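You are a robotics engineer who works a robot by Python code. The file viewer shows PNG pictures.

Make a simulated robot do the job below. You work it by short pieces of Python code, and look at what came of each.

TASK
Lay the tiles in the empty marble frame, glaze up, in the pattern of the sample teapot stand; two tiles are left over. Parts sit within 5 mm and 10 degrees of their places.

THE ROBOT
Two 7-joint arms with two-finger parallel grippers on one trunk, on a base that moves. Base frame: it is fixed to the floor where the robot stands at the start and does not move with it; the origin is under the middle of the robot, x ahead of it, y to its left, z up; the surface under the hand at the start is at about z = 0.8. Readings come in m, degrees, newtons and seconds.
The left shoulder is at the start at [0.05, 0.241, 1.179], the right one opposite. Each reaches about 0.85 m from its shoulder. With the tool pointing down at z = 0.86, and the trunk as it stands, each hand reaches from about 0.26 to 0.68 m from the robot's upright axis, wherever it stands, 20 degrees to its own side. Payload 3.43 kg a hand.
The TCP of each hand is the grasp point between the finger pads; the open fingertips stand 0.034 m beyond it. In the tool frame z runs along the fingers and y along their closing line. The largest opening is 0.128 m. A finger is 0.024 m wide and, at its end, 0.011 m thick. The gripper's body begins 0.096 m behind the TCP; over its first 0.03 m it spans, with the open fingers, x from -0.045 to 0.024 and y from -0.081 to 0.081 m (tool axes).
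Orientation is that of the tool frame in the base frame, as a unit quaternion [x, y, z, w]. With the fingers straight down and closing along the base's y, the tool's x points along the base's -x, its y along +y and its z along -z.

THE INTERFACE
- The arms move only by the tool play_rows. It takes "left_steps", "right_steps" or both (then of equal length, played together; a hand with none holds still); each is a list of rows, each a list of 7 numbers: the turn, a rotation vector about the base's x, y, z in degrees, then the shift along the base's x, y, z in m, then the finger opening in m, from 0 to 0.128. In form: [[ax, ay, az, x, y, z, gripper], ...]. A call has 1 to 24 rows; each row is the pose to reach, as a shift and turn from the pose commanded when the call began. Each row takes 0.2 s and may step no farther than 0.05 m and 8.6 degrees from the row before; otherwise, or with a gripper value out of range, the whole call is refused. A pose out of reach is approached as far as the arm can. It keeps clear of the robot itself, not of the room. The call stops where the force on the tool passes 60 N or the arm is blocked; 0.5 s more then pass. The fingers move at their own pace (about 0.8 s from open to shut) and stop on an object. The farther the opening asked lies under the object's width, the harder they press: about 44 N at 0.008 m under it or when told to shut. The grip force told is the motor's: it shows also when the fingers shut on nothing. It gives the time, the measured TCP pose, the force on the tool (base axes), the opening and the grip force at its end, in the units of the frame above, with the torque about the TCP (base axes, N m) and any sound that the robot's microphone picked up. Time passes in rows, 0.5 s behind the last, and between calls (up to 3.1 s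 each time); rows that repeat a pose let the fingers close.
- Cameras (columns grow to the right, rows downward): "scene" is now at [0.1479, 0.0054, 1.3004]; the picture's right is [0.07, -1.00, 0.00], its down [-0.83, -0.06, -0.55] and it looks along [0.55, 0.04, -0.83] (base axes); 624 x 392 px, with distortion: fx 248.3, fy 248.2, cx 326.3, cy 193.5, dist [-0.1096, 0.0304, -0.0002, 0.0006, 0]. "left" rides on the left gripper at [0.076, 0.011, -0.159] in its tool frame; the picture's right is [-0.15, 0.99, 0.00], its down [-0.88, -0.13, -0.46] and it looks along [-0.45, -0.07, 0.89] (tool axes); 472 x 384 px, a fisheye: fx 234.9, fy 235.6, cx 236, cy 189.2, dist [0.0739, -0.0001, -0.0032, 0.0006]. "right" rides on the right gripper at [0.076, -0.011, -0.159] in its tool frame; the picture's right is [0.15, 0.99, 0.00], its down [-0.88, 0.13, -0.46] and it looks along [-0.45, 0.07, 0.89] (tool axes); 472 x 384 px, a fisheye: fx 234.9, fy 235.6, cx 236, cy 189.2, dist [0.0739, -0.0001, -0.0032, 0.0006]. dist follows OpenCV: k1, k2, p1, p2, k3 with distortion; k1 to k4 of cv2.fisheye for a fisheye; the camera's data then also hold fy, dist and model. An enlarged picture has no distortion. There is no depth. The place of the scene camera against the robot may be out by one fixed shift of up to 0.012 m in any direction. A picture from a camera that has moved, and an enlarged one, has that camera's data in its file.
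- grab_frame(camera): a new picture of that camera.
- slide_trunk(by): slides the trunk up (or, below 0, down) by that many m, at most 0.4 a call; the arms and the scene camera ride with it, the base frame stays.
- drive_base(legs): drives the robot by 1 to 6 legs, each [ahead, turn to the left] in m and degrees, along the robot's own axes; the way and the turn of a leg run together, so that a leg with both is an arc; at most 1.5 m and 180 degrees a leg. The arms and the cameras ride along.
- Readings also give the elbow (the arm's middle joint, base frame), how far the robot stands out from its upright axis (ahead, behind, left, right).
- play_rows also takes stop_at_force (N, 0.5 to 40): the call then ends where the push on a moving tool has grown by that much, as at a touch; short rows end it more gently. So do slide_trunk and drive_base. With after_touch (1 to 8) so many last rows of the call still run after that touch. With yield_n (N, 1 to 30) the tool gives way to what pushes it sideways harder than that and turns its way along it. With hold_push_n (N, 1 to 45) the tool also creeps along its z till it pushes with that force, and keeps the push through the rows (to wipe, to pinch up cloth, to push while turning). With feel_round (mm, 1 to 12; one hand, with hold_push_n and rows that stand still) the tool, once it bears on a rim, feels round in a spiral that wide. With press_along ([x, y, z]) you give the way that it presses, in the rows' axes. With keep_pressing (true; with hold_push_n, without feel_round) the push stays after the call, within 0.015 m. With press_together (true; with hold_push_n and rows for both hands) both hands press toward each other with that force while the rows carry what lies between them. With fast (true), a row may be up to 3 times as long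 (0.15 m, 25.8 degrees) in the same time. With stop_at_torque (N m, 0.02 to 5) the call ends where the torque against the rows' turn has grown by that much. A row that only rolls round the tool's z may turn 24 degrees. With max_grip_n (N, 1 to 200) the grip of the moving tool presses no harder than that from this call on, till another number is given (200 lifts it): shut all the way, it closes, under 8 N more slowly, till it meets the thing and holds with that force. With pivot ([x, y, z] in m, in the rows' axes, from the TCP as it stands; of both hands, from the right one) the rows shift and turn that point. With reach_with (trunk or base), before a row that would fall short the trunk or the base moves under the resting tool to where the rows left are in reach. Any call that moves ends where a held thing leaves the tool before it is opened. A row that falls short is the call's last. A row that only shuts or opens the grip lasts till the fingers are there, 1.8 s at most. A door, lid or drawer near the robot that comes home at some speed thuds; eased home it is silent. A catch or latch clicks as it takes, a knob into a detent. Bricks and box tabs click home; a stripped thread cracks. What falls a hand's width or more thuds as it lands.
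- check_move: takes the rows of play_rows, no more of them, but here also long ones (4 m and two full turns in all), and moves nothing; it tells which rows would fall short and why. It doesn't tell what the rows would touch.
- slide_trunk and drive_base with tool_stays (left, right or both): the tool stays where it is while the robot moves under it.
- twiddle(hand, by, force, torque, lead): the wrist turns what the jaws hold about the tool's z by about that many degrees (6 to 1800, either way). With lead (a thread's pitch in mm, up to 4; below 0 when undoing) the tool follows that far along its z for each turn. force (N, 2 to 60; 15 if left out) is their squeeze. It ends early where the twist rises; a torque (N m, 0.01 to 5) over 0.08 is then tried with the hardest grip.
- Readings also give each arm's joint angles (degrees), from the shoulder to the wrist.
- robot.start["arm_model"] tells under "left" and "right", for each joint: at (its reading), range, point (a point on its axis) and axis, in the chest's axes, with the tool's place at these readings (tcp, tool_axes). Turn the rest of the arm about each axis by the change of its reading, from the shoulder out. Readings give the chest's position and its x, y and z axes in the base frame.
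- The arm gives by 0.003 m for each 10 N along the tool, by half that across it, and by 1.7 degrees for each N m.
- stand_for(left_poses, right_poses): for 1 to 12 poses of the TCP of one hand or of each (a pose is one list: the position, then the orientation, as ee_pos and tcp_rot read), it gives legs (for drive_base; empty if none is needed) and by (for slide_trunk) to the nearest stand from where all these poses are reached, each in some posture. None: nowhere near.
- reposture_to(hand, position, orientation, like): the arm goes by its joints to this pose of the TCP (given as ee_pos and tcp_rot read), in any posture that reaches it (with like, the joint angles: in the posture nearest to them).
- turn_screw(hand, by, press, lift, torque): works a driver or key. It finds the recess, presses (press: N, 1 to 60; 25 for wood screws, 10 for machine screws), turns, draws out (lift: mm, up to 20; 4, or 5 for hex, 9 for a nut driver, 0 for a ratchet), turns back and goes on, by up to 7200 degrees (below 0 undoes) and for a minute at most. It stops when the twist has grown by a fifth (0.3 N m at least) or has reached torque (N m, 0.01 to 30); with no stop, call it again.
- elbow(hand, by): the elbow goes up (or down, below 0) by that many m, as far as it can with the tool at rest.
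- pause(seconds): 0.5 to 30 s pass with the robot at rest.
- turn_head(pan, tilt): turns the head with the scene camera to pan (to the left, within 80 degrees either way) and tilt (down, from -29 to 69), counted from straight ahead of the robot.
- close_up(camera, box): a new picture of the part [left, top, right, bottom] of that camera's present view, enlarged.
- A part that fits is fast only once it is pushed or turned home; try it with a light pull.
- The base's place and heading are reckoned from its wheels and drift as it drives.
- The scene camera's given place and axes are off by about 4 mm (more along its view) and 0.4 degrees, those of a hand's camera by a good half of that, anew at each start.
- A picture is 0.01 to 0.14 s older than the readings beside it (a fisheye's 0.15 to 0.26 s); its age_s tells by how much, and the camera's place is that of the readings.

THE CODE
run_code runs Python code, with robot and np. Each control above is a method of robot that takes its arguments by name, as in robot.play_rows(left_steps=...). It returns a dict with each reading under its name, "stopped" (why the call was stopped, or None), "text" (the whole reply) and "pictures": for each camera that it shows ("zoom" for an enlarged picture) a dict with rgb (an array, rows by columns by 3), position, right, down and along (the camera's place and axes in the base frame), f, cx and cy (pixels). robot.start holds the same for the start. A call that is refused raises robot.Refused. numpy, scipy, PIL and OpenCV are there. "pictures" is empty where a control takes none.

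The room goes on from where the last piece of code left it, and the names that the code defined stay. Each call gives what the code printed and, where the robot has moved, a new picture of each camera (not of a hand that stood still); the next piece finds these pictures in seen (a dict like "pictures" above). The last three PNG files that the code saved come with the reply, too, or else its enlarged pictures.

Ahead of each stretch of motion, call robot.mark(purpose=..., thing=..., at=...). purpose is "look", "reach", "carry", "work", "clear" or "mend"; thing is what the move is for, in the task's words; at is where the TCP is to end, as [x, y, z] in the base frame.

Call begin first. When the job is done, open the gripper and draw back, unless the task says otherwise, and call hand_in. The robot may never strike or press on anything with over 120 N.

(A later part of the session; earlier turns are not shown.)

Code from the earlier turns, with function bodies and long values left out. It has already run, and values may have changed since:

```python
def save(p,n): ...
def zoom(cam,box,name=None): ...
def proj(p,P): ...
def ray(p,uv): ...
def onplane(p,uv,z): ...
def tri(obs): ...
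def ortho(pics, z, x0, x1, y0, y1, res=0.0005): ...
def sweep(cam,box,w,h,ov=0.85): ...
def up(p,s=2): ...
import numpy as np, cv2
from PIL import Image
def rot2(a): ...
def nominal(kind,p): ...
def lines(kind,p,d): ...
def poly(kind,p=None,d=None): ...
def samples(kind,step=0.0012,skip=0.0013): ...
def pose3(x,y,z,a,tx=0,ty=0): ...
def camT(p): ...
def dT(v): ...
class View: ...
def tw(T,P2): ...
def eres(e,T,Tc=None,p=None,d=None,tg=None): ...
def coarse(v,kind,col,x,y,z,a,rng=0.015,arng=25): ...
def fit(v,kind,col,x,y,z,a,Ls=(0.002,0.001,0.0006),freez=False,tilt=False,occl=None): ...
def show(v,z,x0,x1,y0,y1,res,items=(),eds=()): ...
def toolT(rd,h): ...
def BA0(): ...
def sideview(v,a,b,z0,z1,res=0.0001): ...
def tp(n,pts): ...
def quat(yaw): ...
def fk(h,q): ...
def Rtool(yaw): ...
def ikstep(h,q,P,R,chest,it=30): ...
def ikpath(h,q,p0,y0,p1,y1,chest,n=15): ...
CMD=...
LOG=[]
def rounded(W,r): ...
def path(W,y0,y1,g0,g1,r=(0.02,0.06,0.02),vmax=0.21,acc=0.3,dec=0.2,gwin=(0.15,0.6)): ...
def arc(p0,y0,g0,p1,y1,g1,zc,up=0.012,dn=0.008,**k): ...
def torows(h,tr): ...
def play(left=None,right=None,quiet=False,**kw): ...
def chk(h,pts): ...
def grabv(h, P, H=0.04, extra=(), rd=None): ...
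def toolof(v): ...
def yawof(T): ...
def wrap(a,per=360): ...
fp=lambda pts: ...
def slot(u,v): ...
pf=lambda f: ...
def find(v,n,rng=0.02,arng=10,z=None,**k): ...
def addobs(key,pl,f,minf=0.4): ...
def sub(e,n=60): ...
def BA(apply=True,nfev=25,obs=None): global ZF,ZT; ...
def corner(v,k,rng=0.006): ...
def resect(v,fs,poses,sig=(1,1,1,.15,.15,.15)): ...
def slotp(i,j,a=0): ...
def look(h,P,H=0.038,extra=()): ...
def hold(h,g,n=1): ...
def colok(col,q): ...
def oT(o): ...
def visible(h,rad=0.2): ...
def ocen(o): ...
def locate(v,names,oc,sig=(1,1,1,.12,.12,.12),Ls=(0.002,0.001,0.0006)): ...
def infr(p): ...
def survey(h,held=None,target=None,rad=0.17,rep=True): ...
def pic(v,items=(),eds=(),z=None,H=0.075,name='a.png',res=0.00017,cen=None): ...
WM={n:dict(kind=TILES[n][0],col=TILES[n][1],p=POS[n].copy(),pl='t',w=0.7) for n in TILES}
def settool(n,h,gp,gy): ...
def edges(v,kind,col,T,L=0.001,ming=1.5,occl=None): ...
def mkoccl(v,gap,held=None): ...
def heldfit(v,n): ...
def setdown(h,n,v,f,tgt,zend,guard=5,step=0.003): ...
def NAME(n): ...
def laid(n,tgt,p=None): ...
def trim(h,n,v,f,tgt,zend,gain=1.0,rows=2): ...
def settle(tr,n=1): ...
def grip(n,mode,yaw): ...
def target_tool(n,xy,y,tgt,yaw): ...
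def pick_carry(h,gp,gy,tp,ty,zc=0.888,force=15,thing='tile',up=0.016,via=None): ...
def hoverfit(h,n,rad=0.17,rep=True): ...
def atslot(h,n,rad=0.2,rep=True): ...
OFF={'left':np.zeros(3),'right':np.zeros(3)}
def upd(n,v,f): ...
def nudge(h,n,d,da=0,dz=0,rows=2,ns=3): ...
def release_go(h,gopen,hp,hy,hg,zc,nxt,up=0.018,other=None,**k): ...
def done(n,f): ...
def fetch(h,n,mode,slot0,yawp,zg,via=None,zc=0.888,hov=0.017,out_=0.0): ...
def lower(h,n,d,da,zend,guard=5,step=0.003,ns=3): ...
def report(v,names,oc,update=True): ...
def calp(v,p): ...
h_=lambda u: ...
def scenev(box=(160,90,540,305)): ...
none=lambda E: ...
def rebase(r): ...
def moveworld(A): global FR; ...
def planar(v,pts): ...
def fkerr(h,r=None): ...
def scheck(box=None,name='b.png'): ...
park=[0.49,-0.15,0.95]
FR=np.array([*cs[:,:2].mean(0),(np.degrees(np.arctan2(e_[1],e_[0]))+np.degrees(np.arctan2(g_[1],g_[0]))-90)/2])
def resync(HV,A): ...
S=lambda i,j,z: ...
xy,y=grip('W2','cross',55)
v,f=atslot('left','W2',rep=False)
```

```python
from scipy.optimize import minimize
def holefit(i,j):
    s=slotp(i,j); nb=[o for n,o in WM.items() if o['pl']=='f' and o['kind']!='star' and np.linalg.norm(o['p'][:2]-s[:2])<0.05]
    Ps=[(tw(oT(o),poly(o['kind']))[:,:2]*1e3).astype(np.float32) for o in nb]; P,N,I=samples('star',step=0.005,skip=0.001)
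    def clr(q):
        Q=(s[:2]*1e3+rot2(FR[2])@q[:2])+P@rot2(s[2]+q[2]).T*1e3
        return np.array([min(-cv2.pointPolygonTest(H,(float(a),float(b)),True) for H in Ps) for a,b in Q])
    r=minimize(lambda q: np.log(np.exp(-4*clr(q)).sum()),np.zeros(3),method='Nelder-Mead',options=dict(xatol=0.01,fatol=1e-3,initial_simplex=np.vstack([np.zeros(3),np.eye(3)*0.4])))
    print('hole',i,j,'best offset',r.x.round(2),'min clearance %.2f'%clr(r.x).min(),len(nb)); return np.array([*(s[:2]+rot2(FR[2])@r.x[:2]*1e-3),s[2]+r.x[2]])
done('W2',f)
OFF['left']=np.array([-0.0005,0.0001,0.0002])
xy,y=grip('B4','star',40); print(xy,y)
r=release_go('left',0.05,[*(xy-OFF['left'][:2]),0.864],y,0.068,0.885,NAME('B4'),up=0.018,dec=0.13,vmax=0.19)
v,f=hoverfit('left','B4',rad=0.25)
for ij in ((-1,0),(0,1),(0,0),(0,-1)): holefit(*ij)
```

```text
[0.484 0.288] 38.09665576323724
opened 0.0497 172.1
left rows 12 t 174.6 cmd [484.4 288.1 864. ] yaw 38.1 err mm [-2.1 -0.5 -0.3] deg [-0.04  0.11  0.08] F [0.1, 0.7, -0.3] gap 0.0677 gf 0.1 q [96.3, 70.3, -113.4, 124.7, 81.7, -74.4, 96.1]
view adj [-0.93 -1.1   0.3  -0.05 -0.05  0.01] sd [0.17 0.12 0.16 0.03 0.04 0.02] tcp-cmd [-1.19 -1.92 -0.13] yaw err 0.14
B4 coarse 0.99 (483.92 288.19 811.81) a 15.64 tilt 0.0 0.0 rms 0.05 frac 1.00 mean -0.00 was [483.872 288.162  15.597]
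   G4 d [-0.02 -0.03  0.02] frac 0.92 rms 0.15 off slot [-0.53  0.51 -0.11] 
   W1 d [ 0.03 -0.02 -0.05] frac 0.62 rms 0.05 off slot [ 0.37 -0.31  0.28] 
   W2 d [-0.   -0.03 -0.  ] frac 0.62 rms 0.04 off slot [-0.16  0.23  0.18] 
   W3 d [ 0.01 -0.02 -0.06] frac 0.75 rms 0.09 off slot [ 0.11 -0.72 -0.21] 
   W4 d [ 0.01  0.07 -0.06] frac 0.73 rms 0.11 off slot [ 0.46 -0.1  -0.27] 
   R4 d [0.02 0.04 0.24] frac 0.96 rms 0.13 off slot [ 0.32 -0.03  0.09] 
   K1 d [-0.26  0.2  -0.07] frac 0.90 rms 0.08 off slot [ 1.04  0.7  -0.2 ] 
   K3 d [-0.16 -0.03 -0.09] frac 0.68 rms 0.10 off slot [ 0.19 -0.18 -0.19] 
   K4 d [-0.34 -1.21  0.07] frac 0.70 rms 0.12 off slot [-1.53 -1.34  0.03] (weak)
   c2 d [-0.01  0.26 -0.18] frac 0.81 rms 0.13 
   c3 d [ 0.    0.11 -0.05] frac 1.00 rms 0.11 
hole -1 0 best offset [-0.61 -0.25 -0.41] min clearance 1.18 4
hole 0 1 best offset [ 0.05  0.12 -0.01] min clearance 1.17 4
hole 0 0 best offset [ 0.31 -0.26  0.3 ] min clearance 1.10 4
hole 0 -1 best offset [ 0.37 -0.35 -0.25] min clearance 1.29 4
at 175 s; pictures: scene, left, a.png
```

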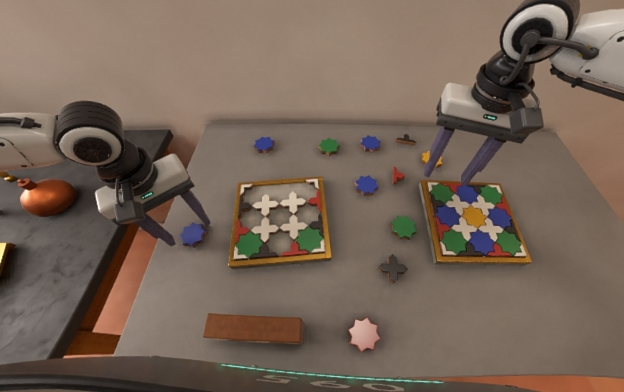

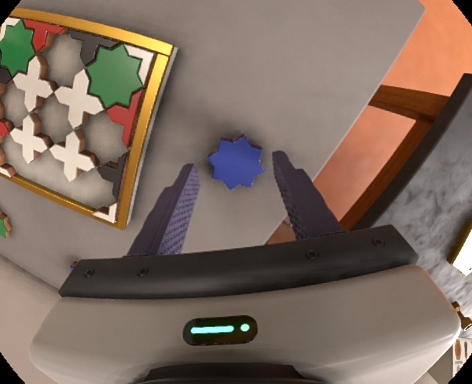

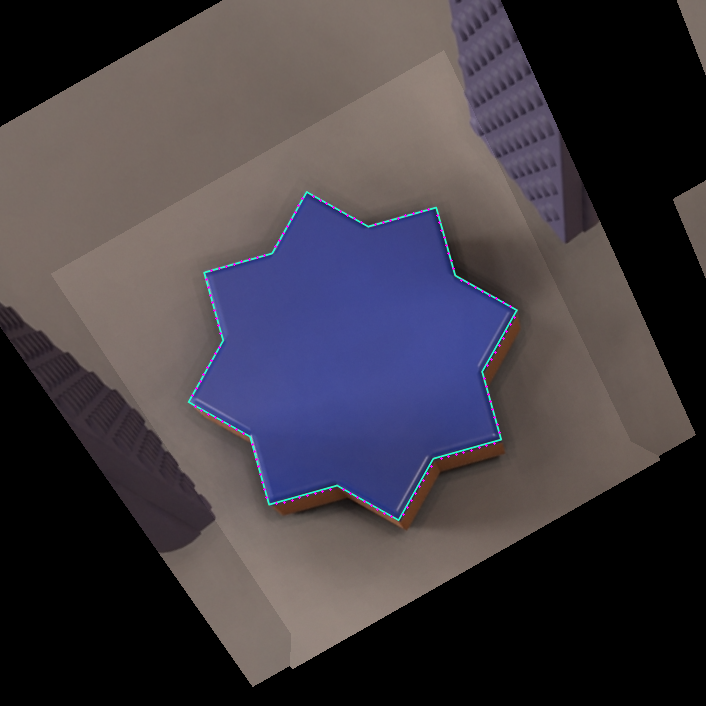

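```python
def fetchstar(h,n,i,j,yawp,zg=0.8405,via=None):
    tgt=holefit(i,j); s=slotp(i,j); tgt=s+0.75*(tgt-s)
    v,f=fetch(h,n,'star',tgt,yawp,zg,zc=0.892,hov=0.0168,via=via); WM[n]['slot0']=s; return v,f
v,f=fetchstar('left','B4',-1,0,29)
```

```text
hole -1 0 best offset [-0.61 -0.25 -0.41] min clearance 1.18 4
grip [0.484 0.288] 38.138719824578715 -> [0.467 0.094] 28.96698501176592
left rows 5 t 177.3 cmd [484.4 288.1 840.3] yaw 38.1 err mm [-1.4 -1.8  0.7] deg [-0.04  0.11  0.04] F [-0.1, 0.3, 1.0] gap 0.0531 gf 11.9 q [93.2, 69.2, -114.4, 123.2, 79.0, -71.6, 96.6]
left rows 15 t 180.4 cmd [467.5  93.4 871.3] yaw 29.0 err mm [-0.7  2.7  1.2] deg [-0.03  0.11  0.33] F [-0.1, 0.3, -0.2] gap 0.053 gf 12.4 q [95.5, 33.6, -109.1, 122.1, 85.2, -73.9, 120.5]
fk [-0.01  3.58 -1.1 ]
view adj [-1.13  0.57 -0.67  0.14 -0.11 -0.06] sd [0.17 0.16 0.1  0.03 0.05 0.02] tcp-cmd [-1.48  1.2  -0.13] yaw err 0.22
   G3 d [-0.13  0.28 -0.16] frac 0.82 rms 0.10 off slot [-0.91 -0.79 -0.2 ] 
   G4 d [0.07 0.06 0.01] frac 0.42 rms 0.07 off slot [-0.43  0.59 -0.13] (weak)
   W3 d [ 0.07  0.01 -0.08] frac 0.47 rms 0.08 off slot [ 0.17 -0.7  -0.23] (weak)
   R1 d [ 2.2   0.38 -0.02] frac 0.41 rms 0.07 off slot [ 2.42 -1.16  0.33] (weak)
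   R3 d [ 0.03 -0.18 -0.18] frac 1.00 rms 0.13 off slot [-1.24 -0.13 -0.63] 
   K3 d [-0.16  0.02  0.14] frac 0.77 rms 0.09 off slot [ 0.04 -0.15 -0.05] 
   K4 d [ 0.73 -0.1   0.31] frac 0.59 rms 0.07 off slot [-0.33 -0.36  0.27] 
   c0 d [-0.09 -0.   -0.22] frac 0.99 rms 0.13 
   c3 d [-0.09  0.01 -0.21] frac 0.86 rms 0.12 
expected [466.14  94.61 842.49] 6.69
held  (467.80 95.52 842.49) a 7.08 tilt 0.0 0.0 rms 0.10 frac 0.98 mean -0.03
freez (467.82 95.53 842.42) a 7.09 tilt 0.0 0.0 rms 0.10 frac 0.98 mean -0.02
tilt  (468.09 95.61 841.67) a 7.21 tilt 0.8 -0.7 rms 0.06 frac 0.98 mean -0.01
held minus target (frame axes) [1.06 1.9  0.61] top above laid tops 16.47
at 180 s; pictures: scene, left, a.png
```

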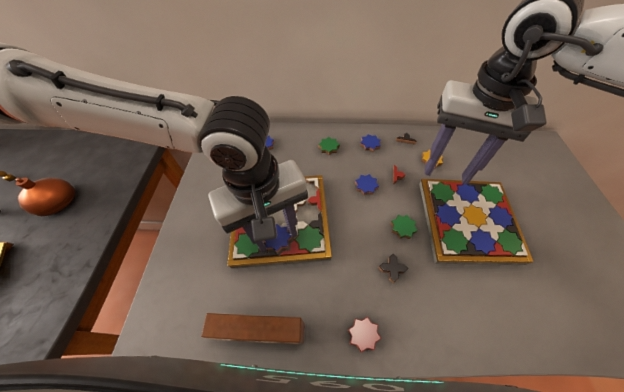

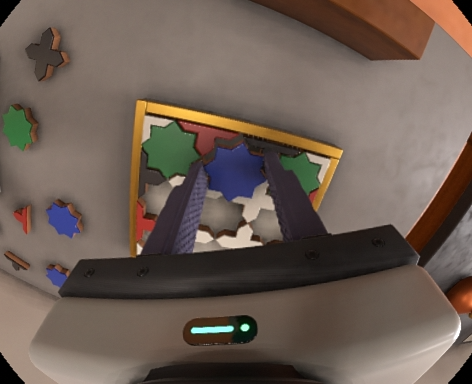

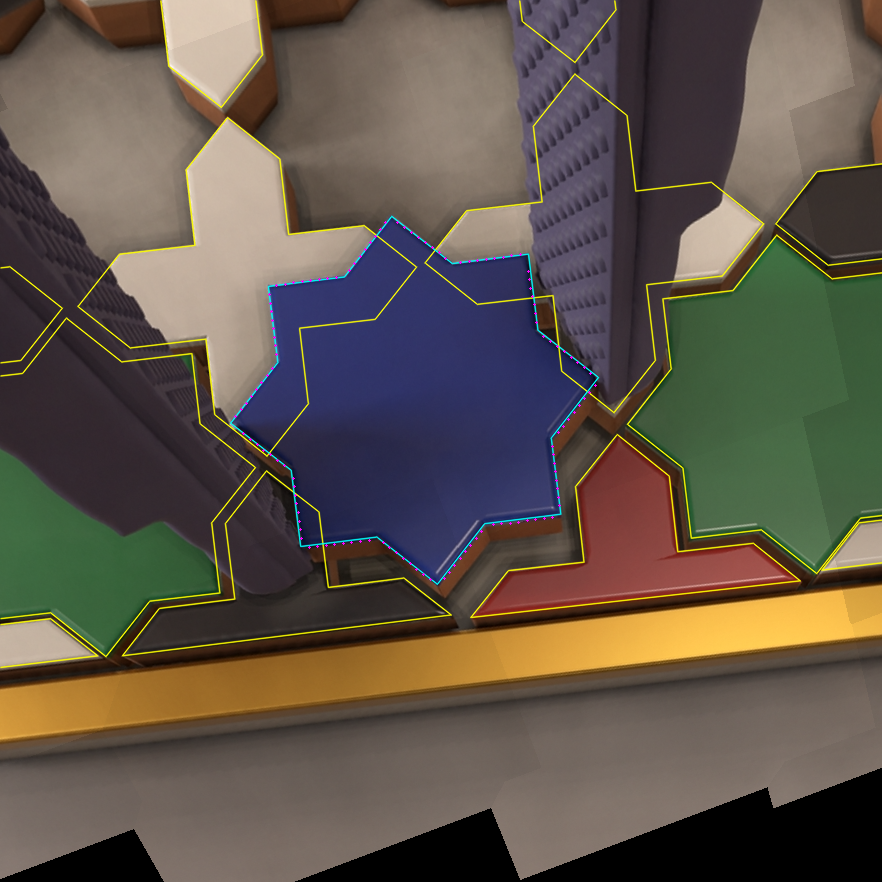

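```python
upd('B4',v,f)
r=nudge('left','B4',[-1.2,-1.45],da=-0.5,dz=-2.3,rows=3,ns=2)
v,f=atslot('left','B4',rep=False)
```

```text
left rows 5 t 181.5 cmd [466.3  92.  869. ] yaw 28.5 err mm [-0.5  1.4 -0.4] deg [-0.11 -0.03  0.24] F [0.2, 0.7, -1.1] gap 0.053 gf 12.5 q [95.1, 33.0, -109.2, 121.9, 84.8, -73.7, 120.5]
fk [ 0.15  2.17 -1.53]
view adj [-1.08 -0.55 -0.4   0.17 -0.16  0.01] sd [0.21 0.16 0.1  0.03 0.06 0.02] tcp-cmd [-1.02  0.24 -0.45] yaw err 0.24
expected [467.04  93.1  839.86] 6.6
held  (467.03 93.06 839.86) a 6.60 tilt 0.0 0.0 rms 0.11 frac 0.98 mean -0.07
freez (467.22 93.13 839.39) a 6.60 tilt 0.0 0.0 rms 0.09 frac 0.98 mean -0.01
tilt  (467.41 93.18 838.85) a 6.66 tilt 0.4 -0.7 rms 0.07 frac 0.98 mean -0.01
held minus target (frame axes) [ 0.01 -0.44  0.14] top above laid tops 13.85
at 182 s; pictures: scene, a.png
```

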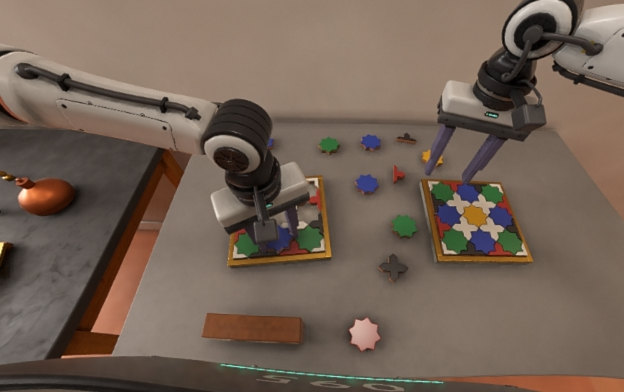

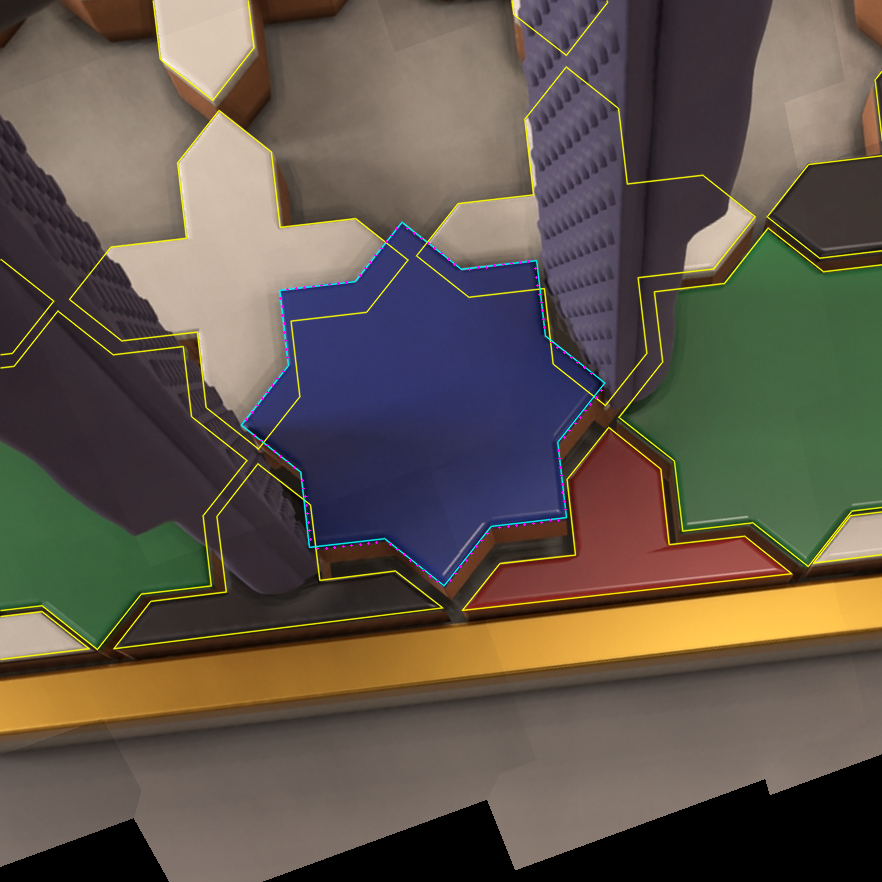

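```python
def insert(h,n,d,da,zend):
    c=CMD[h]; xy=c['p'][:2]+np.array(d)*1e-3; z0=c['p'][2]; y=c['yaw']+da
    robot.mark(purpose='carry',thing=NAME(n),at=[float(xy[0]),float(xy[1]),float(zend)])
    k=int(np.ceil((z0-zend)/0.002)); zs=np.linspace(z0,zend,k+1)[1:]
    r=play(**{h:settle([(np.array([*xy,z]),y,0.) for z in zs],2)},stop_at_force=4); print(r.get(h+'_mean force')); return r
upd('B4',v,f)
r=insert('left','B4',[-0.05,0.25],-0.1,0.8618)
v,f=atslot('left','B4')
```

```text
left rows 6 t 182.9 cmd [466.2  92.2 861.8] yaw 28.4 err mm [-0.7  1.6  1. ] deg [-0.11 -0.03 -0.24] F [0.0, 0.6, -0.8] gap 0.053 gf 12.4 q [94.4, 32.9, -109.7, 121.6, 83.9, -73.3, 120.0]
[0.14, 0.08, -0.36]
view adj [-1.38 -0.33  0.43  0.16 -0.07 -0.08] sd [0.21 0.16 0.1  0.03 0.06 0.02] tcp-cmd [-1.13  0.13  1.05] yaw err -0.19
   G3 d [-0.13  0.28 -0.17] frac 0.77 rms 0.11 off slot [-0.9  -0.79 -0.21] 
   G4 d [ 0.08  0.04 -0.02] frac 0.36 rms 0.07 off slot [-0.42  0.56 -0.16] (weak)
   W3 d [ 0.08 -0.   -0.08] frac 0.45 rms 0.06 off slot [ 0.18 -0.71 -0.23] (weak)
   R3 d [ 0.08 -0.09 -0.24] frac 0.72 rms 0.10 off slot [-1.18 -0.05 -0.69] 
   K3 d [0.12 0.04 0.12] frac 0.77 rms 0.11 off slot [ 0.16 -0.12  0.07] (weak)
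   K4 d [-0.01 -0.11 -0.02] frac 0.51 rms 0.03 off slot [-0.36 -0.47  0.26] (weak)
   c0 d [-0.07 -0.02 -0.18] frac 0.99 rms 0.13 
   c3 d [-0.06  0.05 -0.38] frac 0.89 rms 0.14 
expected [466.86  93.19 834.16] 6.07
held  (466.88 93.24 834.16) a 6.11 tilt 0.0 0.0 rms 0.11 frac 0.97 mean -0.05
freez (467.03 93.29 833.79) a 6.12 tilt 0.0 0.0 rms 0.10 frac 0.98 mean -0.02
tilt  (467.17 93.32 833.34) a 6.21 tilt 0.5 -0.5 rms 0.09 frac 0.98 mean -0.01
held minus target (frame axes) [-0.12 -0.25 -0.35] top above laid tops 8.14
at 183 s; pictures: scene, left, a.png
```

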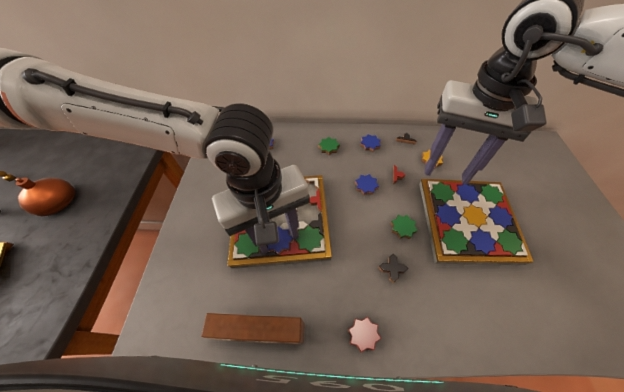

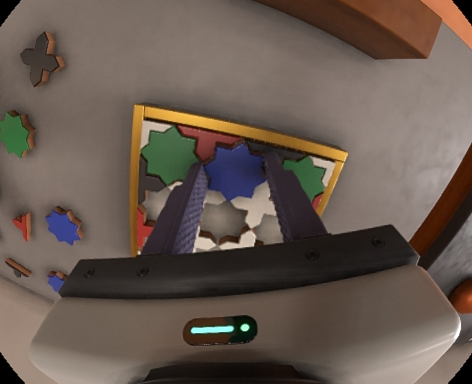

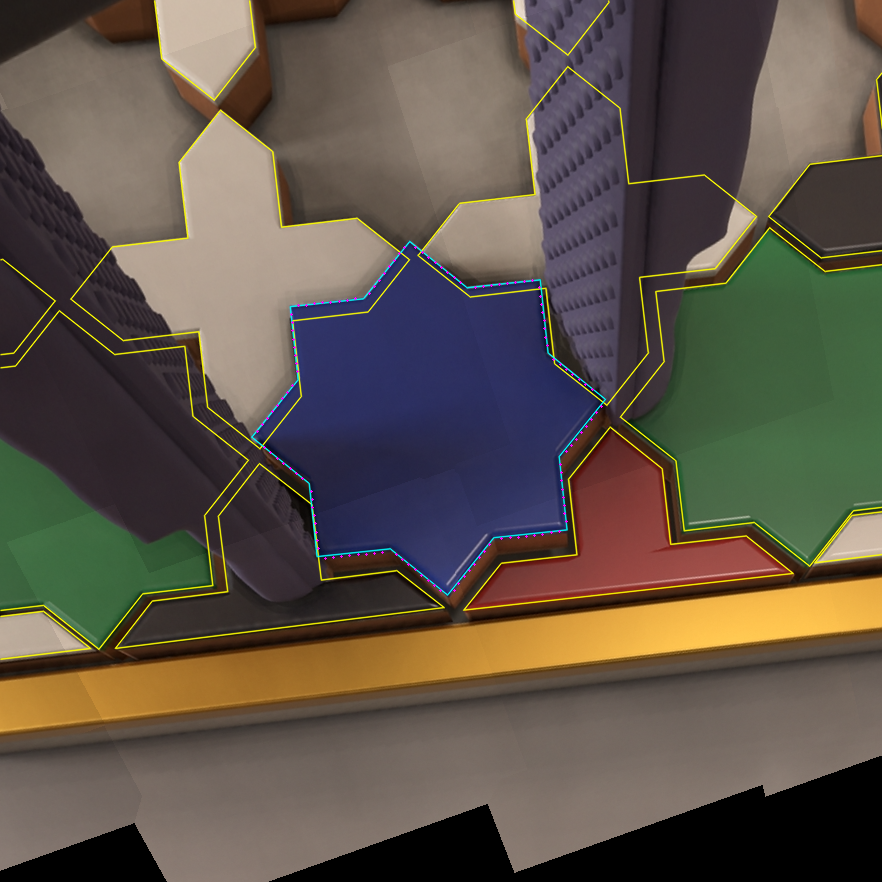

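```python
done('B4',f)
OFF['left']=np.array([-0.0007,0.0001,0.0002])
c=CMD['left']; r=play(left=[(c['p']-[0,0,0.0008],c['yaw'],0.)],quiet=True)
xy,y=grip('B1','star',10); print(xy,y)
r=release_go('left',0.061,[*(xy-OFF['left'][:2]),0.864],y,0.068,0.886,NAME('B1'),up=0.008,dec=0.13,vmax=0.19)
v,f=hoverfit('left','B1',rad=0.2)
vs=scheck()
```

```text
[0.755 0.174] -0.6333134835657717
opened 0.0608 184.1
left rows 15 t 187.2 cmd [756.1 173.9 864. ] yaw -0.6 err mm [-0.1  0.8 -0.9] deg [ 0.11 -0.12 -0.05] F [0.0, -0.7, 0.9] gap 0.0676 gf 0.0 q [86.9, 15.5, -102.0, 40.0, 97.9, -79.4, 26.3]
view adj [-0.27 -0.52 -0.01 -0.04 -0.03 -0.09] sd [0.36 0.32 0.22 0.08 0.07 0.04] tcp-cmd [-0.27 -0.84  0.12] yaw err -0.00
B1 coarse 0.99 (755.40 174.00 811.81) a 21.83 tilt 0.0 0.0 rms 0.09 frac 1.00 mean -0.08 was [755.368 174.022  21.867]
   c1 d [-0.24 -0.01  0.01] frac 0.86 rms 0.16 
scene adj [-1.27 -0.17 -1.01  0.   -0.15 -0.01]
   B4 d [-0.44 -0.16 -0.37] frac 0.83 rms 0.06 off slot [-1.04 -0.55 -1.03] 
   G3 d [-0.14  0.32 -0.09] frac 0.95 rms 0.06 off slot [-0.91 -0.75 -0.13] 
   G4 d [-0.07 -0.03  0.09] frac 0.94 rms 0.11 off slot [-0.57  0.51 -0.05] 
   W1 d [-0.1  -0.1   0.05] frac 0.79 rms 0.12 off slot [ 0.23 -0.37  0.38] 
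   W2 d [-0.14 -0.09 -0.03] frac 0.73 rms 0.08 off slot [-0.31  0.15  0.15] 
   W3 d [-0.17 -0.04 -0.05] frac 0.74 rms 0.08 off slot [-0.07 -0.72 -0.2 ] 
   W4 d [-0.21 -0.05 -0.1 ] frac 0.77 rms 0.11 off slot [ 0.23 -0.19 -0.3 ] 
   R1 d [-0.16 -0.03 -0.15] frac 0.86 rms 0.09 off slot [ 0.02 -1.29  0.2 ] 
   R3 d [ 0.14 -0.03 -0.16] frac 1.00 rms 0.10 off slot [-1.11  0.01 -0.61] 
   R4 d [0.36 0.08 0.16] frac 0.81 rms 0.15 off slot [ 0.66 -0.03  0.01] 
   K1 d [-0.08 -0.36  0.11] frac 0.75 rms 0.07 off slot [ 0.91  0.36 -0.09] 
   K3 d [ 1.28 -0.89 -0.38] frac 0.76 rms 0.12 off slot [ 1.2  -1.18 -0.43] (weak)
   K4 d [ 0.41 -0.07  0.88] frac 0.79 rms 0.13 off slot [ 0.06 -0.48  1.15] (weak)
at 187 s; pictures: scene, left, a.png, b.png
```

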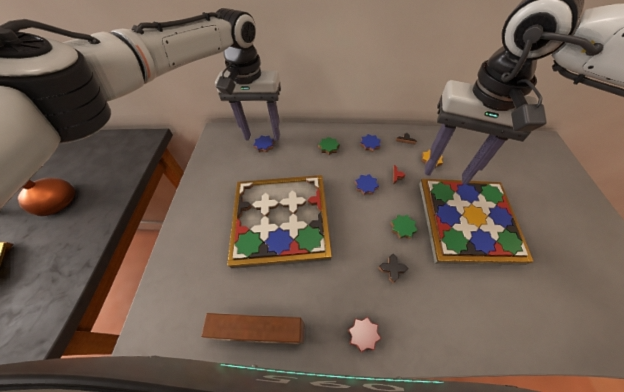

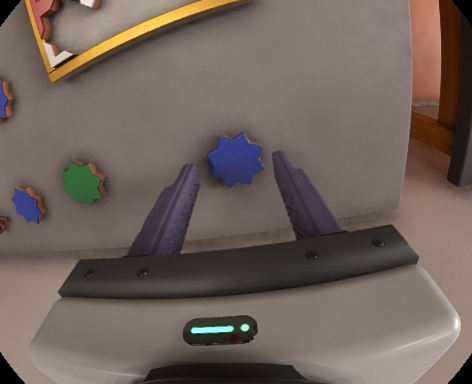

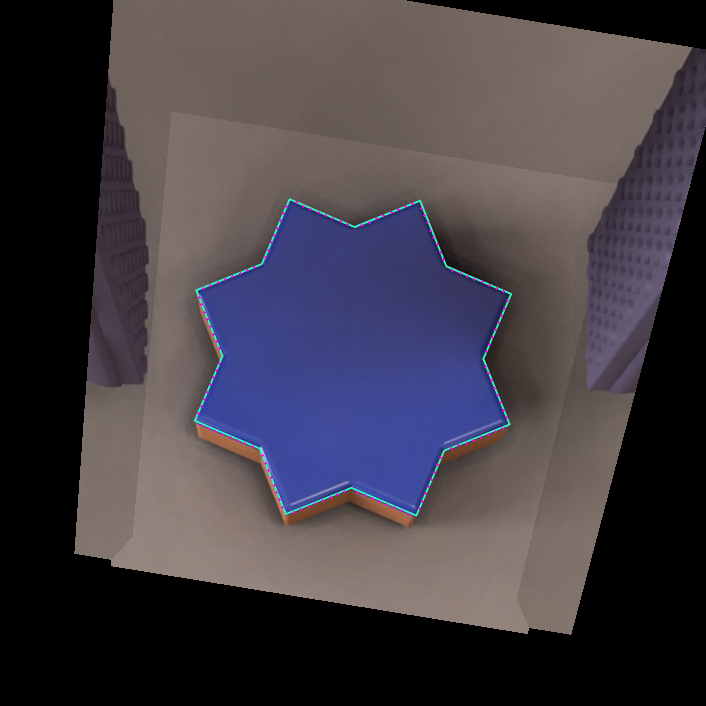

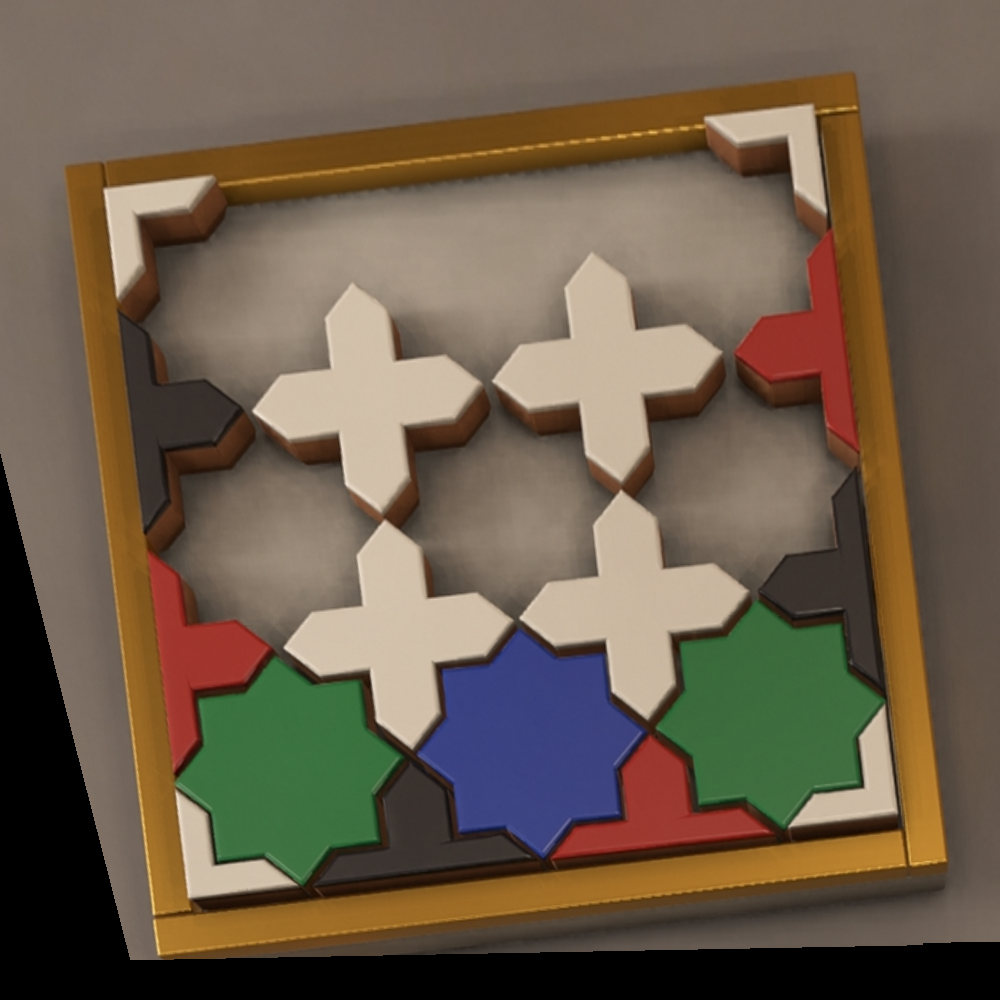

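```python
f=vs.fits['B4']; WM['B4']['p']=np.array([f['x']+0.0001,f['y'],f['a']])
OFF['left']=np.array([-0.0005,0.0,0.0001])
v,f=fetchstar('left','B1',0,1,-16)
```

```text
hole 0 1 best offset [ 0.05  0.12 -0.01] min clearance 1.17 4
grip [0.755 0.174] -0.67143835729091 -> [0.52  0.161] -15.731221934798508
left rows 5 t 190.0 cmd [755.9 174.  840.4] yaw -0.7 err mm [-2.2 -0.1 -0.4] deg [ 0.11 -0.12  0.1 ] F [-0.4, -0.3, 1.0] gap 0.053 gf 12.5 q [84.3, 14.6, -101.8, 38.1, 97.0, -77.5, 25.6]
left rows 16 t 193.3 cmd [520.4 160.5 871.4] yaw -15.7 err mm [-1.7  0.9 -0.8] deg [-0.08  0.24 -0.14] F [-0.1, 0.5, -1.5] gap 0.053 gf 13.1 q [95.5, 44.5, -109.0, 115.7, 87.3, -74.7, 57.9]
fk [-0.31  2.39  0.34]
view adj [-0.77  0.97 -0.21 -0.06 -0.03 -0.04] sd [0.25 0.17 0.18 0.05 0.06 0.02] tcp-cmd [-0.89  0.69 -0.24] yaw err -0.05
   B4 d [ 0.05 -0.15 -0.07] frac 0.97 rms 0.15 off slot [-0.91 -0.72 -1.1 ] 
   G3 d [ 0.06 -0.14  0.08] frac 0.70 rms 0.13 off slot [-0.77 -1.23  0.04] 
   G4 d [-0.03 -0.04  0.  ] frac 1.00 rms 0.07 off slot [-0.53  0.49 -0.13] 
   W2 d [ 0.04 -0.04  0.02] frac 0.51 rms 0.10 off slot [-0.13  0.18  0.2 ] (weak)
   W3 d [-0.07  0.09  0.01] frac 0.69 rms 0.08 off slot [ 0.04 -0.61 -0.14] 
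   W4 d [ 0.03  0.01 -0.06] frac 0.71 rms 0.10 off slot [ 0.47 -0.16 -0.27] 
   R3 d [-0.31 -0.32  0.43] frac 0.77 rms 0.10 off slot [-1.59 -0.23 -0.02] 
   R4 d [0.09 0.44 0.07] frac 0.86 rms 0.16 off slot [ 0.44  0.36 -0.08] 
   K3 d [ 0.26  0.05 -0.17] frac 0.70 rms 0.09 off slot [ 0.3  -0.13 -0.22] 
   K4 d [-0.35  0.25 -0.66] frac 0.83 rms 0.13 off slot [-0.65 -0.07 -0.39] (weak)
   c0 d [-0.06  0.07 -0.19] frac 0.69 rms 0.04 
   c3 d [ 0.08 -0.09 -0.07] frac 0.91 rms 0.08 
expected [519.44 161.07 842.48] 6.71
held  (520.04 160.83 842.48) a 6.77 tilt 0.0 0.0 rms 0.10 frac 0.98 mean 0.04
freez (519.89 160.91 842.93) a 6.72 tilt 0.0 0.0 rms 0.09 frac 0.98 mean -0.01
tilt  (519.93 160.88 842.78) a 6.74 tilt -0.0 -0.2 rms 0.09 frac 0.98 mean -0.01
held minus target (frame axes) [0.14 0.31 0.  ] top above laid tops 16.46
at 193 s; pictures: scene, left, a.png
```

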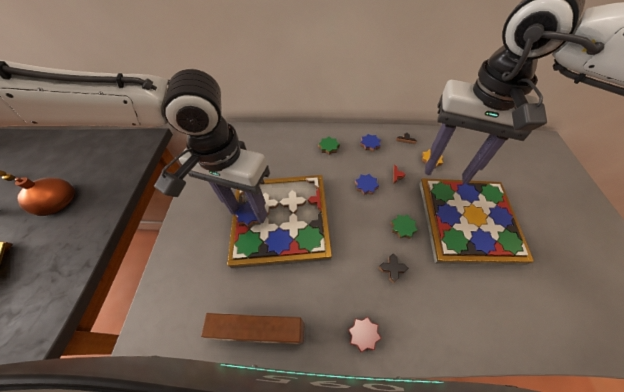

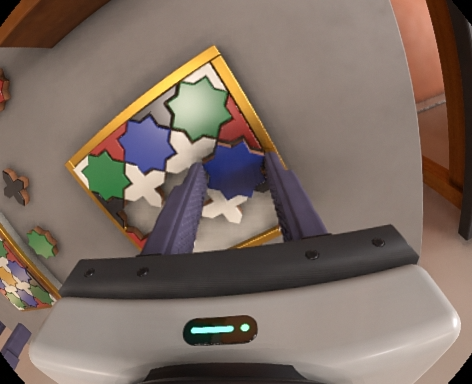

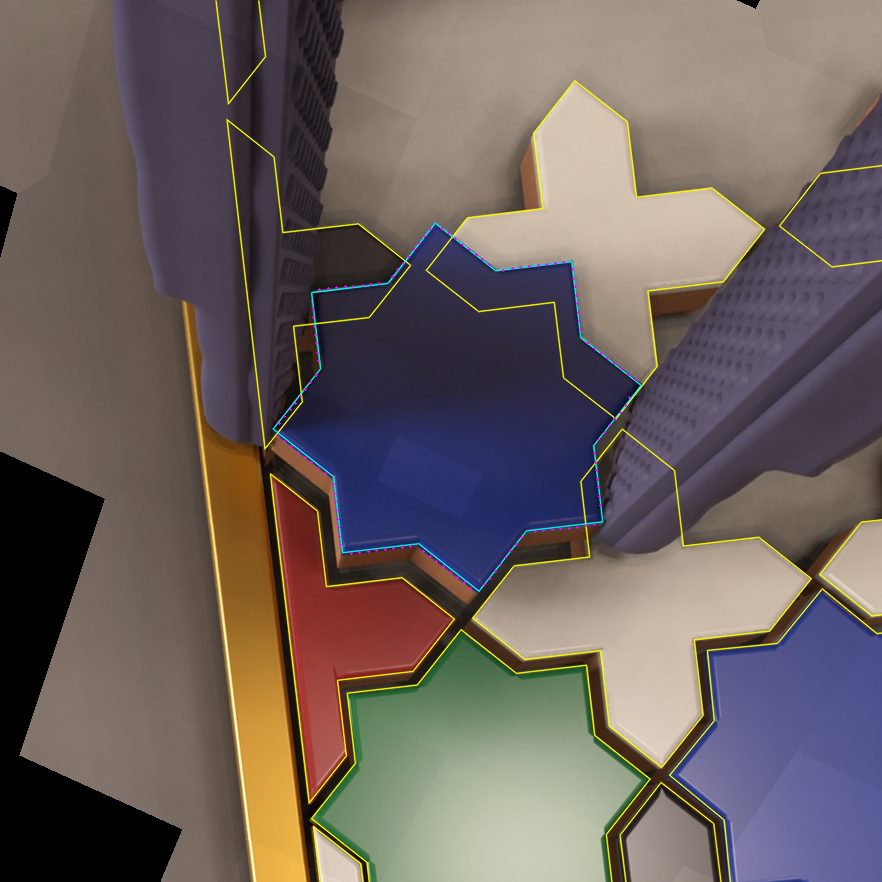

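```python
upd('B1',v,f)
r=insert('left','B1',[-0.1,0.05],0.0,0.8611)
v,f=atslot('left','B1',rep=False)
```

```text
left rows 8 t 195.1 cmd [520.3 160.6 861.1] yaw -15.7 err mm [-0.6  0.   0.8] deg [ 0.02  0.11 -0.14] F [0.0, -0.5, 2.0] gap 0.053 gf 13.1 q [94.3, 44.0, -109.4, 115.0, 86.0, -73.8, 58.1]
[0.2, -0.67, 2.14]
view adj [-0.1   0.37  0.25 -0.15 -0.    0.03] sd [0.23 0.15 0.17 0.05 0.06 0.02] tcp-cmd [ 0.24 -0.3   0.66] yaw err -0.05
expected [521.14 159.91 833.08] 6.77
held  (521.15 159.90 833.08) a 6.70 tilt 0.0 0.0 rms 0.09 frac 0.98 mean 0.01
freez (521.10 159.93 833.23) a 6.68 tilt 0.0 0.0 rms 0.09 frac 0.98 mean -0.01
tilt  (521.20 159.88 832.89) a 6.65 tilt -0.5 -0.3 rms 0.09 frac 0.98 mean -0.00
held minus target (frame axes) [ 1.14 -0.74 -0.07] top above laid tops 7.06
at 195 s; pictures: scene, left, a.png
```

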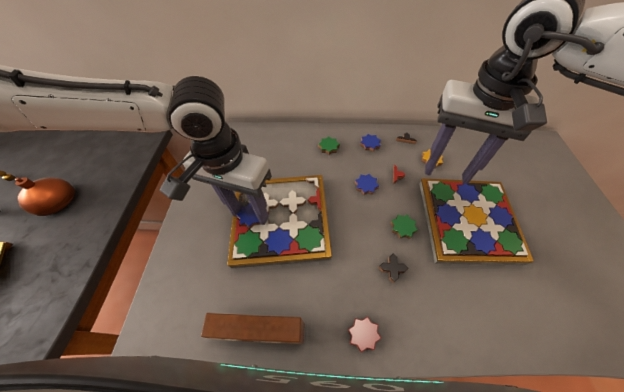

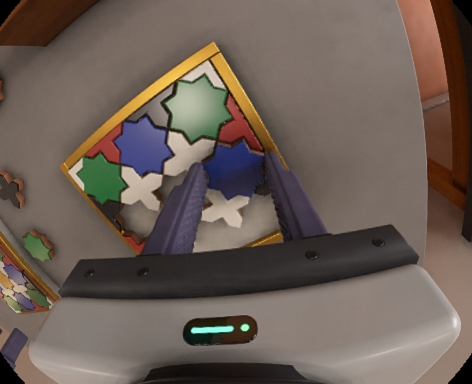

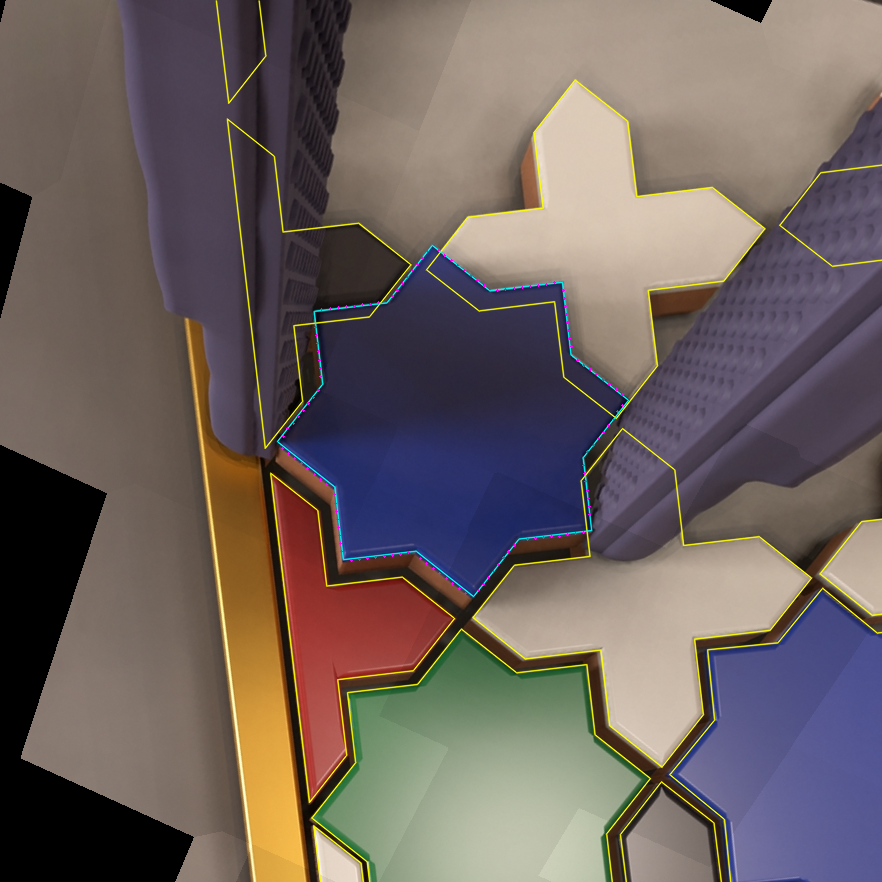

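```python
done('B1',f)
c=CMD['left']; p=c['p']+[-0.0005,0.0003,0.0013]
robot.mark(purpose='clear',thing=NAME('B1'),at=[0.50,0.31,0.98])
r=play(left=[(p,c['yaw'],0.)]*3); print(r.get('left_mean force'))
assert r['left_mean force'][2]<1.0
r=play(left=hold('left',0.061,1),quiet=True); park=[0.52,0.31,0.99]
r=play(left=settle(path([p,p+[0,0,0.06],park],c['yaw'],0,0.061,0.061,r=(0.048,0.06,0.1))))
vs=scheck()
```

```text
left rows 3 t 195.8 cmd [519.8 160.9 862.4] yaw -15.7 err mm [0.5 0.1 0.2] deg [ 0.03  0.23 -0.14] F [-1.3, -1.5, 1.2] gap 0.053 gf 12.7 q [94.4, 44.2, -109.4, 115.1, 86.1, -73.9, 57.9]
[-0.11, -0.88, 1.0]
Traceback (most recent call last):
  File "code85", line 6, in <module>
    assert r['left_mean force'][2]<1.0
           ^^^^^^^^^^^^^^^^^^^^^^^^^^^
AssertionError
at 196 s; pictures: scene
```

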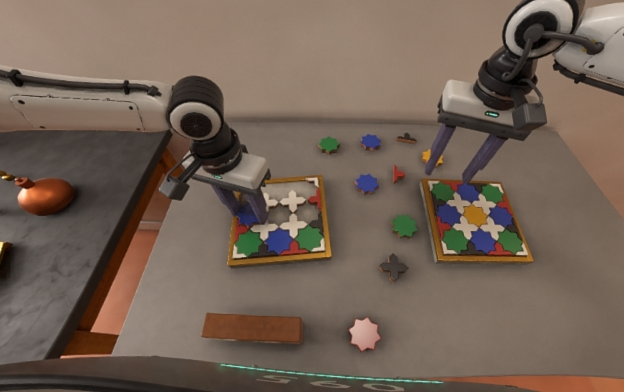

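```python
WM['B1']['pl']='t'
v,f=atslot('left','B1',rep=True)
print(r['left_ft_torque'], [ (x['clock'],x['left_ft_torque'],x.get('left_mean force')) for x in LOG[-4:]])
zz=zoom('scene',[205,190,285,240]); Image.fromarray(up(zz)).save('b.png')
```

```text
view adj [ 0.06  0.44 -0.53 -0.08 -0.07 -0.02] sd [0.24 0.16 0.17 0.05 0.06 0.02] tcp-cmd [ 0.66  0.16 -0.29] yaw err -0.08
   B4 d [0.   0.04 0.02] frac 0.98 rms 0.14 off slot [-0.9  -0.67 -1.08] 
   G3 d [ 0.05 -0.13  0.05] frac 0.62 rms 0.12 off slot [-0.77 -1.22  0.01] 
   G4 d [-0.02  0.01  0.04] frac 1.00 rms 0.06 off slot [-0.52  0.54 -0.1 ] 
   W2 d [ 0.04 -0.02 -0.14] frac 0.55 rms 0.11 off slot [-0.12  0.21  0.04] 
   W3 d [-0.02  0.09  0.07] frac 0.62 rms 0.11 off slot [ 0.1  -0.61 -0.08] 
   W4 d [ 0.04  0.03 -0.09] frac 0.65 rms 0.05 off slot [ 0.49 -0.14 -0.3 ] 
   R3 d [-0.26 -0.34  0.39] frac 0.78 rms 0.08 off slot [-1.54 -0.25 -0.07] 
   R4 d [-0.16  0.03  0.1 ] frac 0.73 rms 0.14 off slot [0.28 0.41 0.02] 
   K3 d [0.03 0.01 0.08] frac 0.69 rms 0.08 off slot [ 0.33 -0.12 -0.13] 
   K4 d [-0.11 -0.55 -0.12] frac 0.67 rms 0.05 off slot [-0.51 -0.89  0.15] 
   c0 d [-0.06  0.07 -0.17] frac 0.69 rms 0.03 
   c3 d [ 0.08 -0.02 -0.13] frac 0.97 rms 0.08 
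expected [521.03 160.67 833.42] 6.75
held  (521.06 160.66 833.42) a 6.65 tilt 0.0 0.0 rms 0.09 frac 0.98 mean -0.01
freez (521.04 160.67 833.47) a 6.64 tilt 0.0 0.0 rms 0.09 frac 0.98 mean -0.01
tilt  (521.11 160.65 833.23) a 6.61 tilt -0.5 -0.1 rms 0.08 frac 0.98 mean -0.00
held minus target (frame axes) [ 1.13  0.03 -0.12] top above laid tops 7.41
[0.05, -0.03, 0.0] [(190.0, [0.01, -0.01, -0.01], None), (193.3, [0.03, 0.01, 0.02], [0.15, 0.02, -0.44]), (195.1, [0.02, -0.03, 0.04], [0.2, -0.67, 2.14]), (195.8, [0.05, -0.03, 0.0], [-0.11, -0.88, 1.0])]
at 196 s; pictures: a.png, b.png
```

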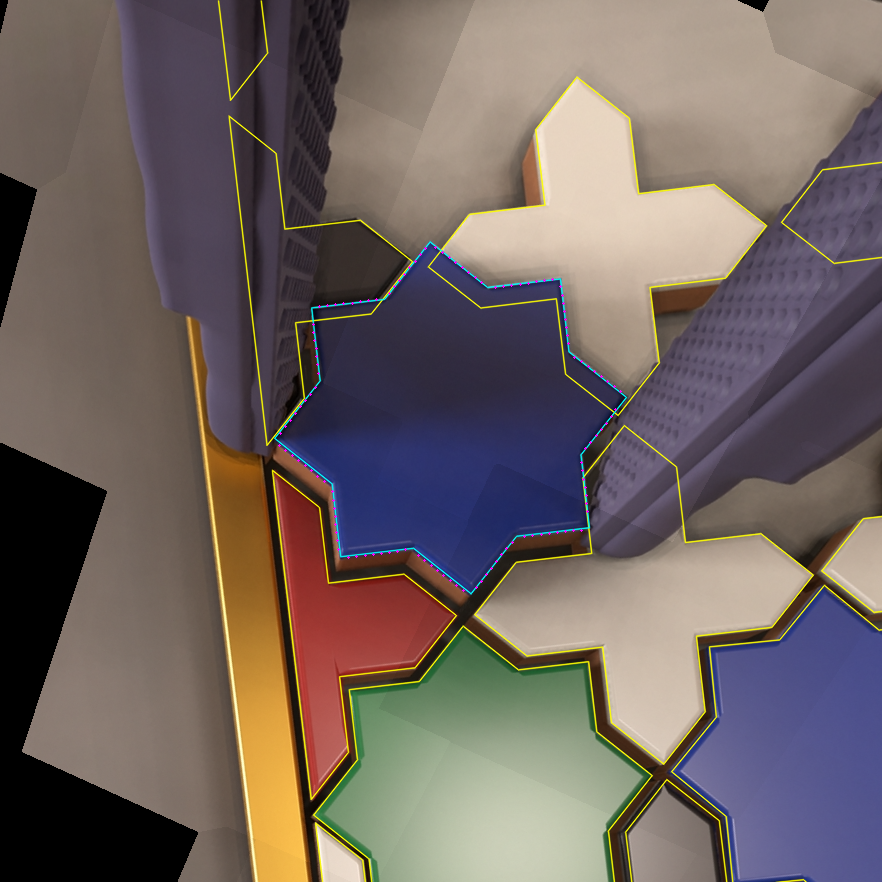

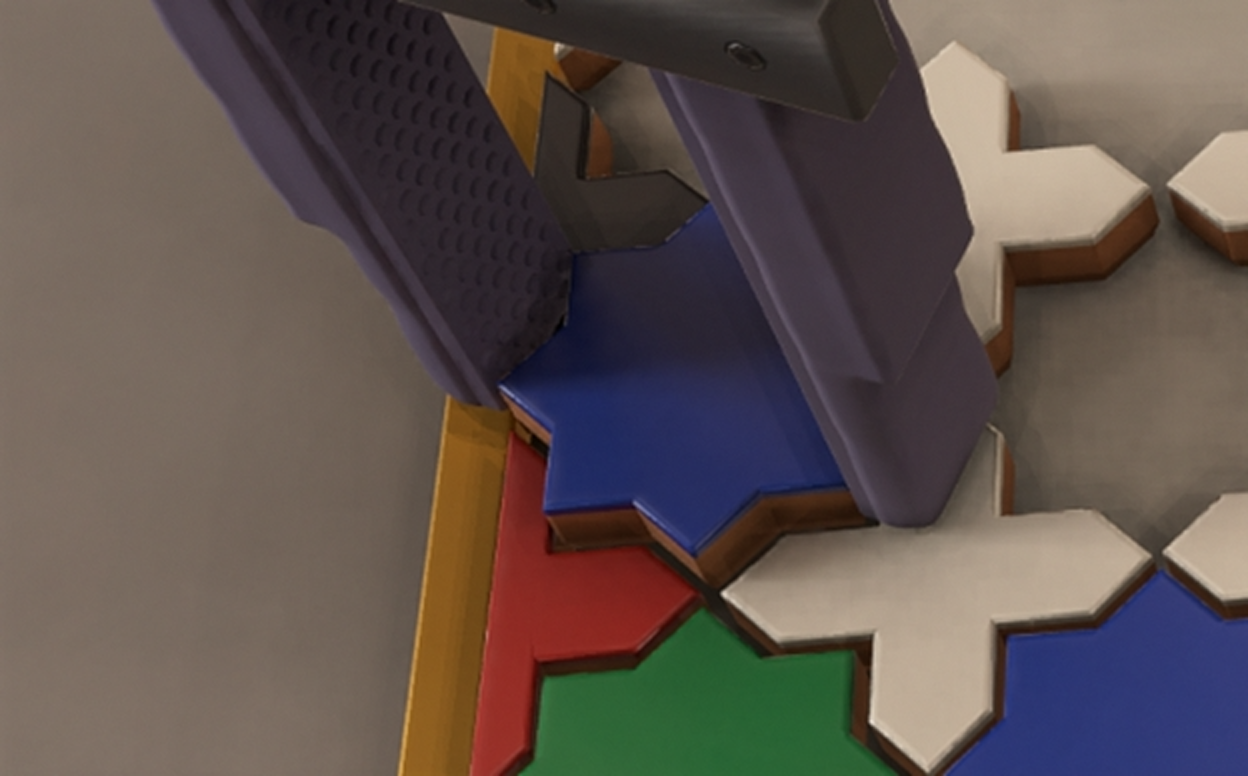

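```python
done('B1',f)
c=CMD['left']; p=c['p']+[-0.0002,0,0.0012]
robot.mark(purpose='clear',thing=NAME('B1'),at=[0.52,0.31,0.99])
r=play(left=[(p,c['yaw'],0.)]*2+[(p,c['yaw'],0.061)]); park=[0.52,0.31,0.99]
r=play(left=settle(path([p,p+[0,0,0.06],park],c['yaw'],0,0.061,0.061,r=(0.048,0.06,0.1))))
vs=scheck()
```

```text
left rows 3 t 196.8 cmd [519.6 160.9 863.6] yaw -15.7 err mm [ 0.7  0.4 -1. ] deg [ 0.03  0.23 -0.14] F [-0.1, -1.3, 0.1] gap 0.0608 gf 0.1 q [94.4, 44.2, -109.4, 115.1, 86.1, -73.9, 57.9]
left rows 11 t 199.1 cmd [520. 310. 990.] yaw 0.0 err mm [-2.1  0.7  0.1] deg [-0.34  0.11  0.11] F [-0.4, -0.6, 0.3] gap 0.0608 gf 0.1 q [109.4, 71.2, -102.1, 116.9, 98.7, -92.6, 48.2]
scene adj [-1.11 -0.52 -0.9   0.04 -0.13  0.02]
   B1 d [-0.38  0.2  -0.05] frac 0.78 rms 0.08 off slot [ 0.82  0.36 -0.18] 
   B4 d [-0.14  0.13  0.07] frac 0.83 rms 0.07 off slot [-1.03 -0.57 -1.03] 
   G3 d [-0.13  0.28 -0.06] frac 0.96 rms 0.06 off slot [-0.9  -0.79 -0.1 ] 
   G4 d [-0.06 -0.02  0.14] frac 0.93 rms 0.11 off slot [-0.56  0.52  0.01] 
   W1 d [-0.11 -0.12  0.05] frac 0.76 rms 0.12 off slot [ 0.21 -0.39  0.38] 
   W2 d [-0.06 -0.1  -0.11] frac 0.73 rms 0.11 off slot [-0.23  0.14  0.07] 
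   W3 d [-0.15 -0.05 -0.09] frac 0.76 rms 0.09 off slot [-0.05 -0.73 -0.24] 
   W4 d [-0.15 -0.08 -0.17] frac 0.80 rms 0.11 off slot [ 0.29 -0.23 -0.37] 
   R1 d [-0.17 -0.03 -0.15] frac 0.89 rms 0.10 off slot [ 0.02 -1.3   0.2 ] 
   R3 d [ 0.15 -0.06 -0.19] frac 1.00 rms 0.09 off slot [-1.11 -0.02 -0.64] 
   R4 d [-0.06 -0.38  0.09] frac 0.66 rms 0.08 off slot [ 0.33 -0.02  0.01] 
   K1 d [-0.07 -0.25  0.07] frac 0.75 rms 0.08 off slot [ 0.94  0.47 -0.14] 
   K3 d [ 0.74 -1.01 -0.15] frac 0.73 rms 0.11 off slot [ 0.94 -1.21 -0.29] (weak)
   K4 d [0.52 0.44 1.12] frac 0.77 rms 0.14 off slot [ 0.06 -0.52  1.27] (weak)
at 199 s; pictures: scene, left, b.png
```

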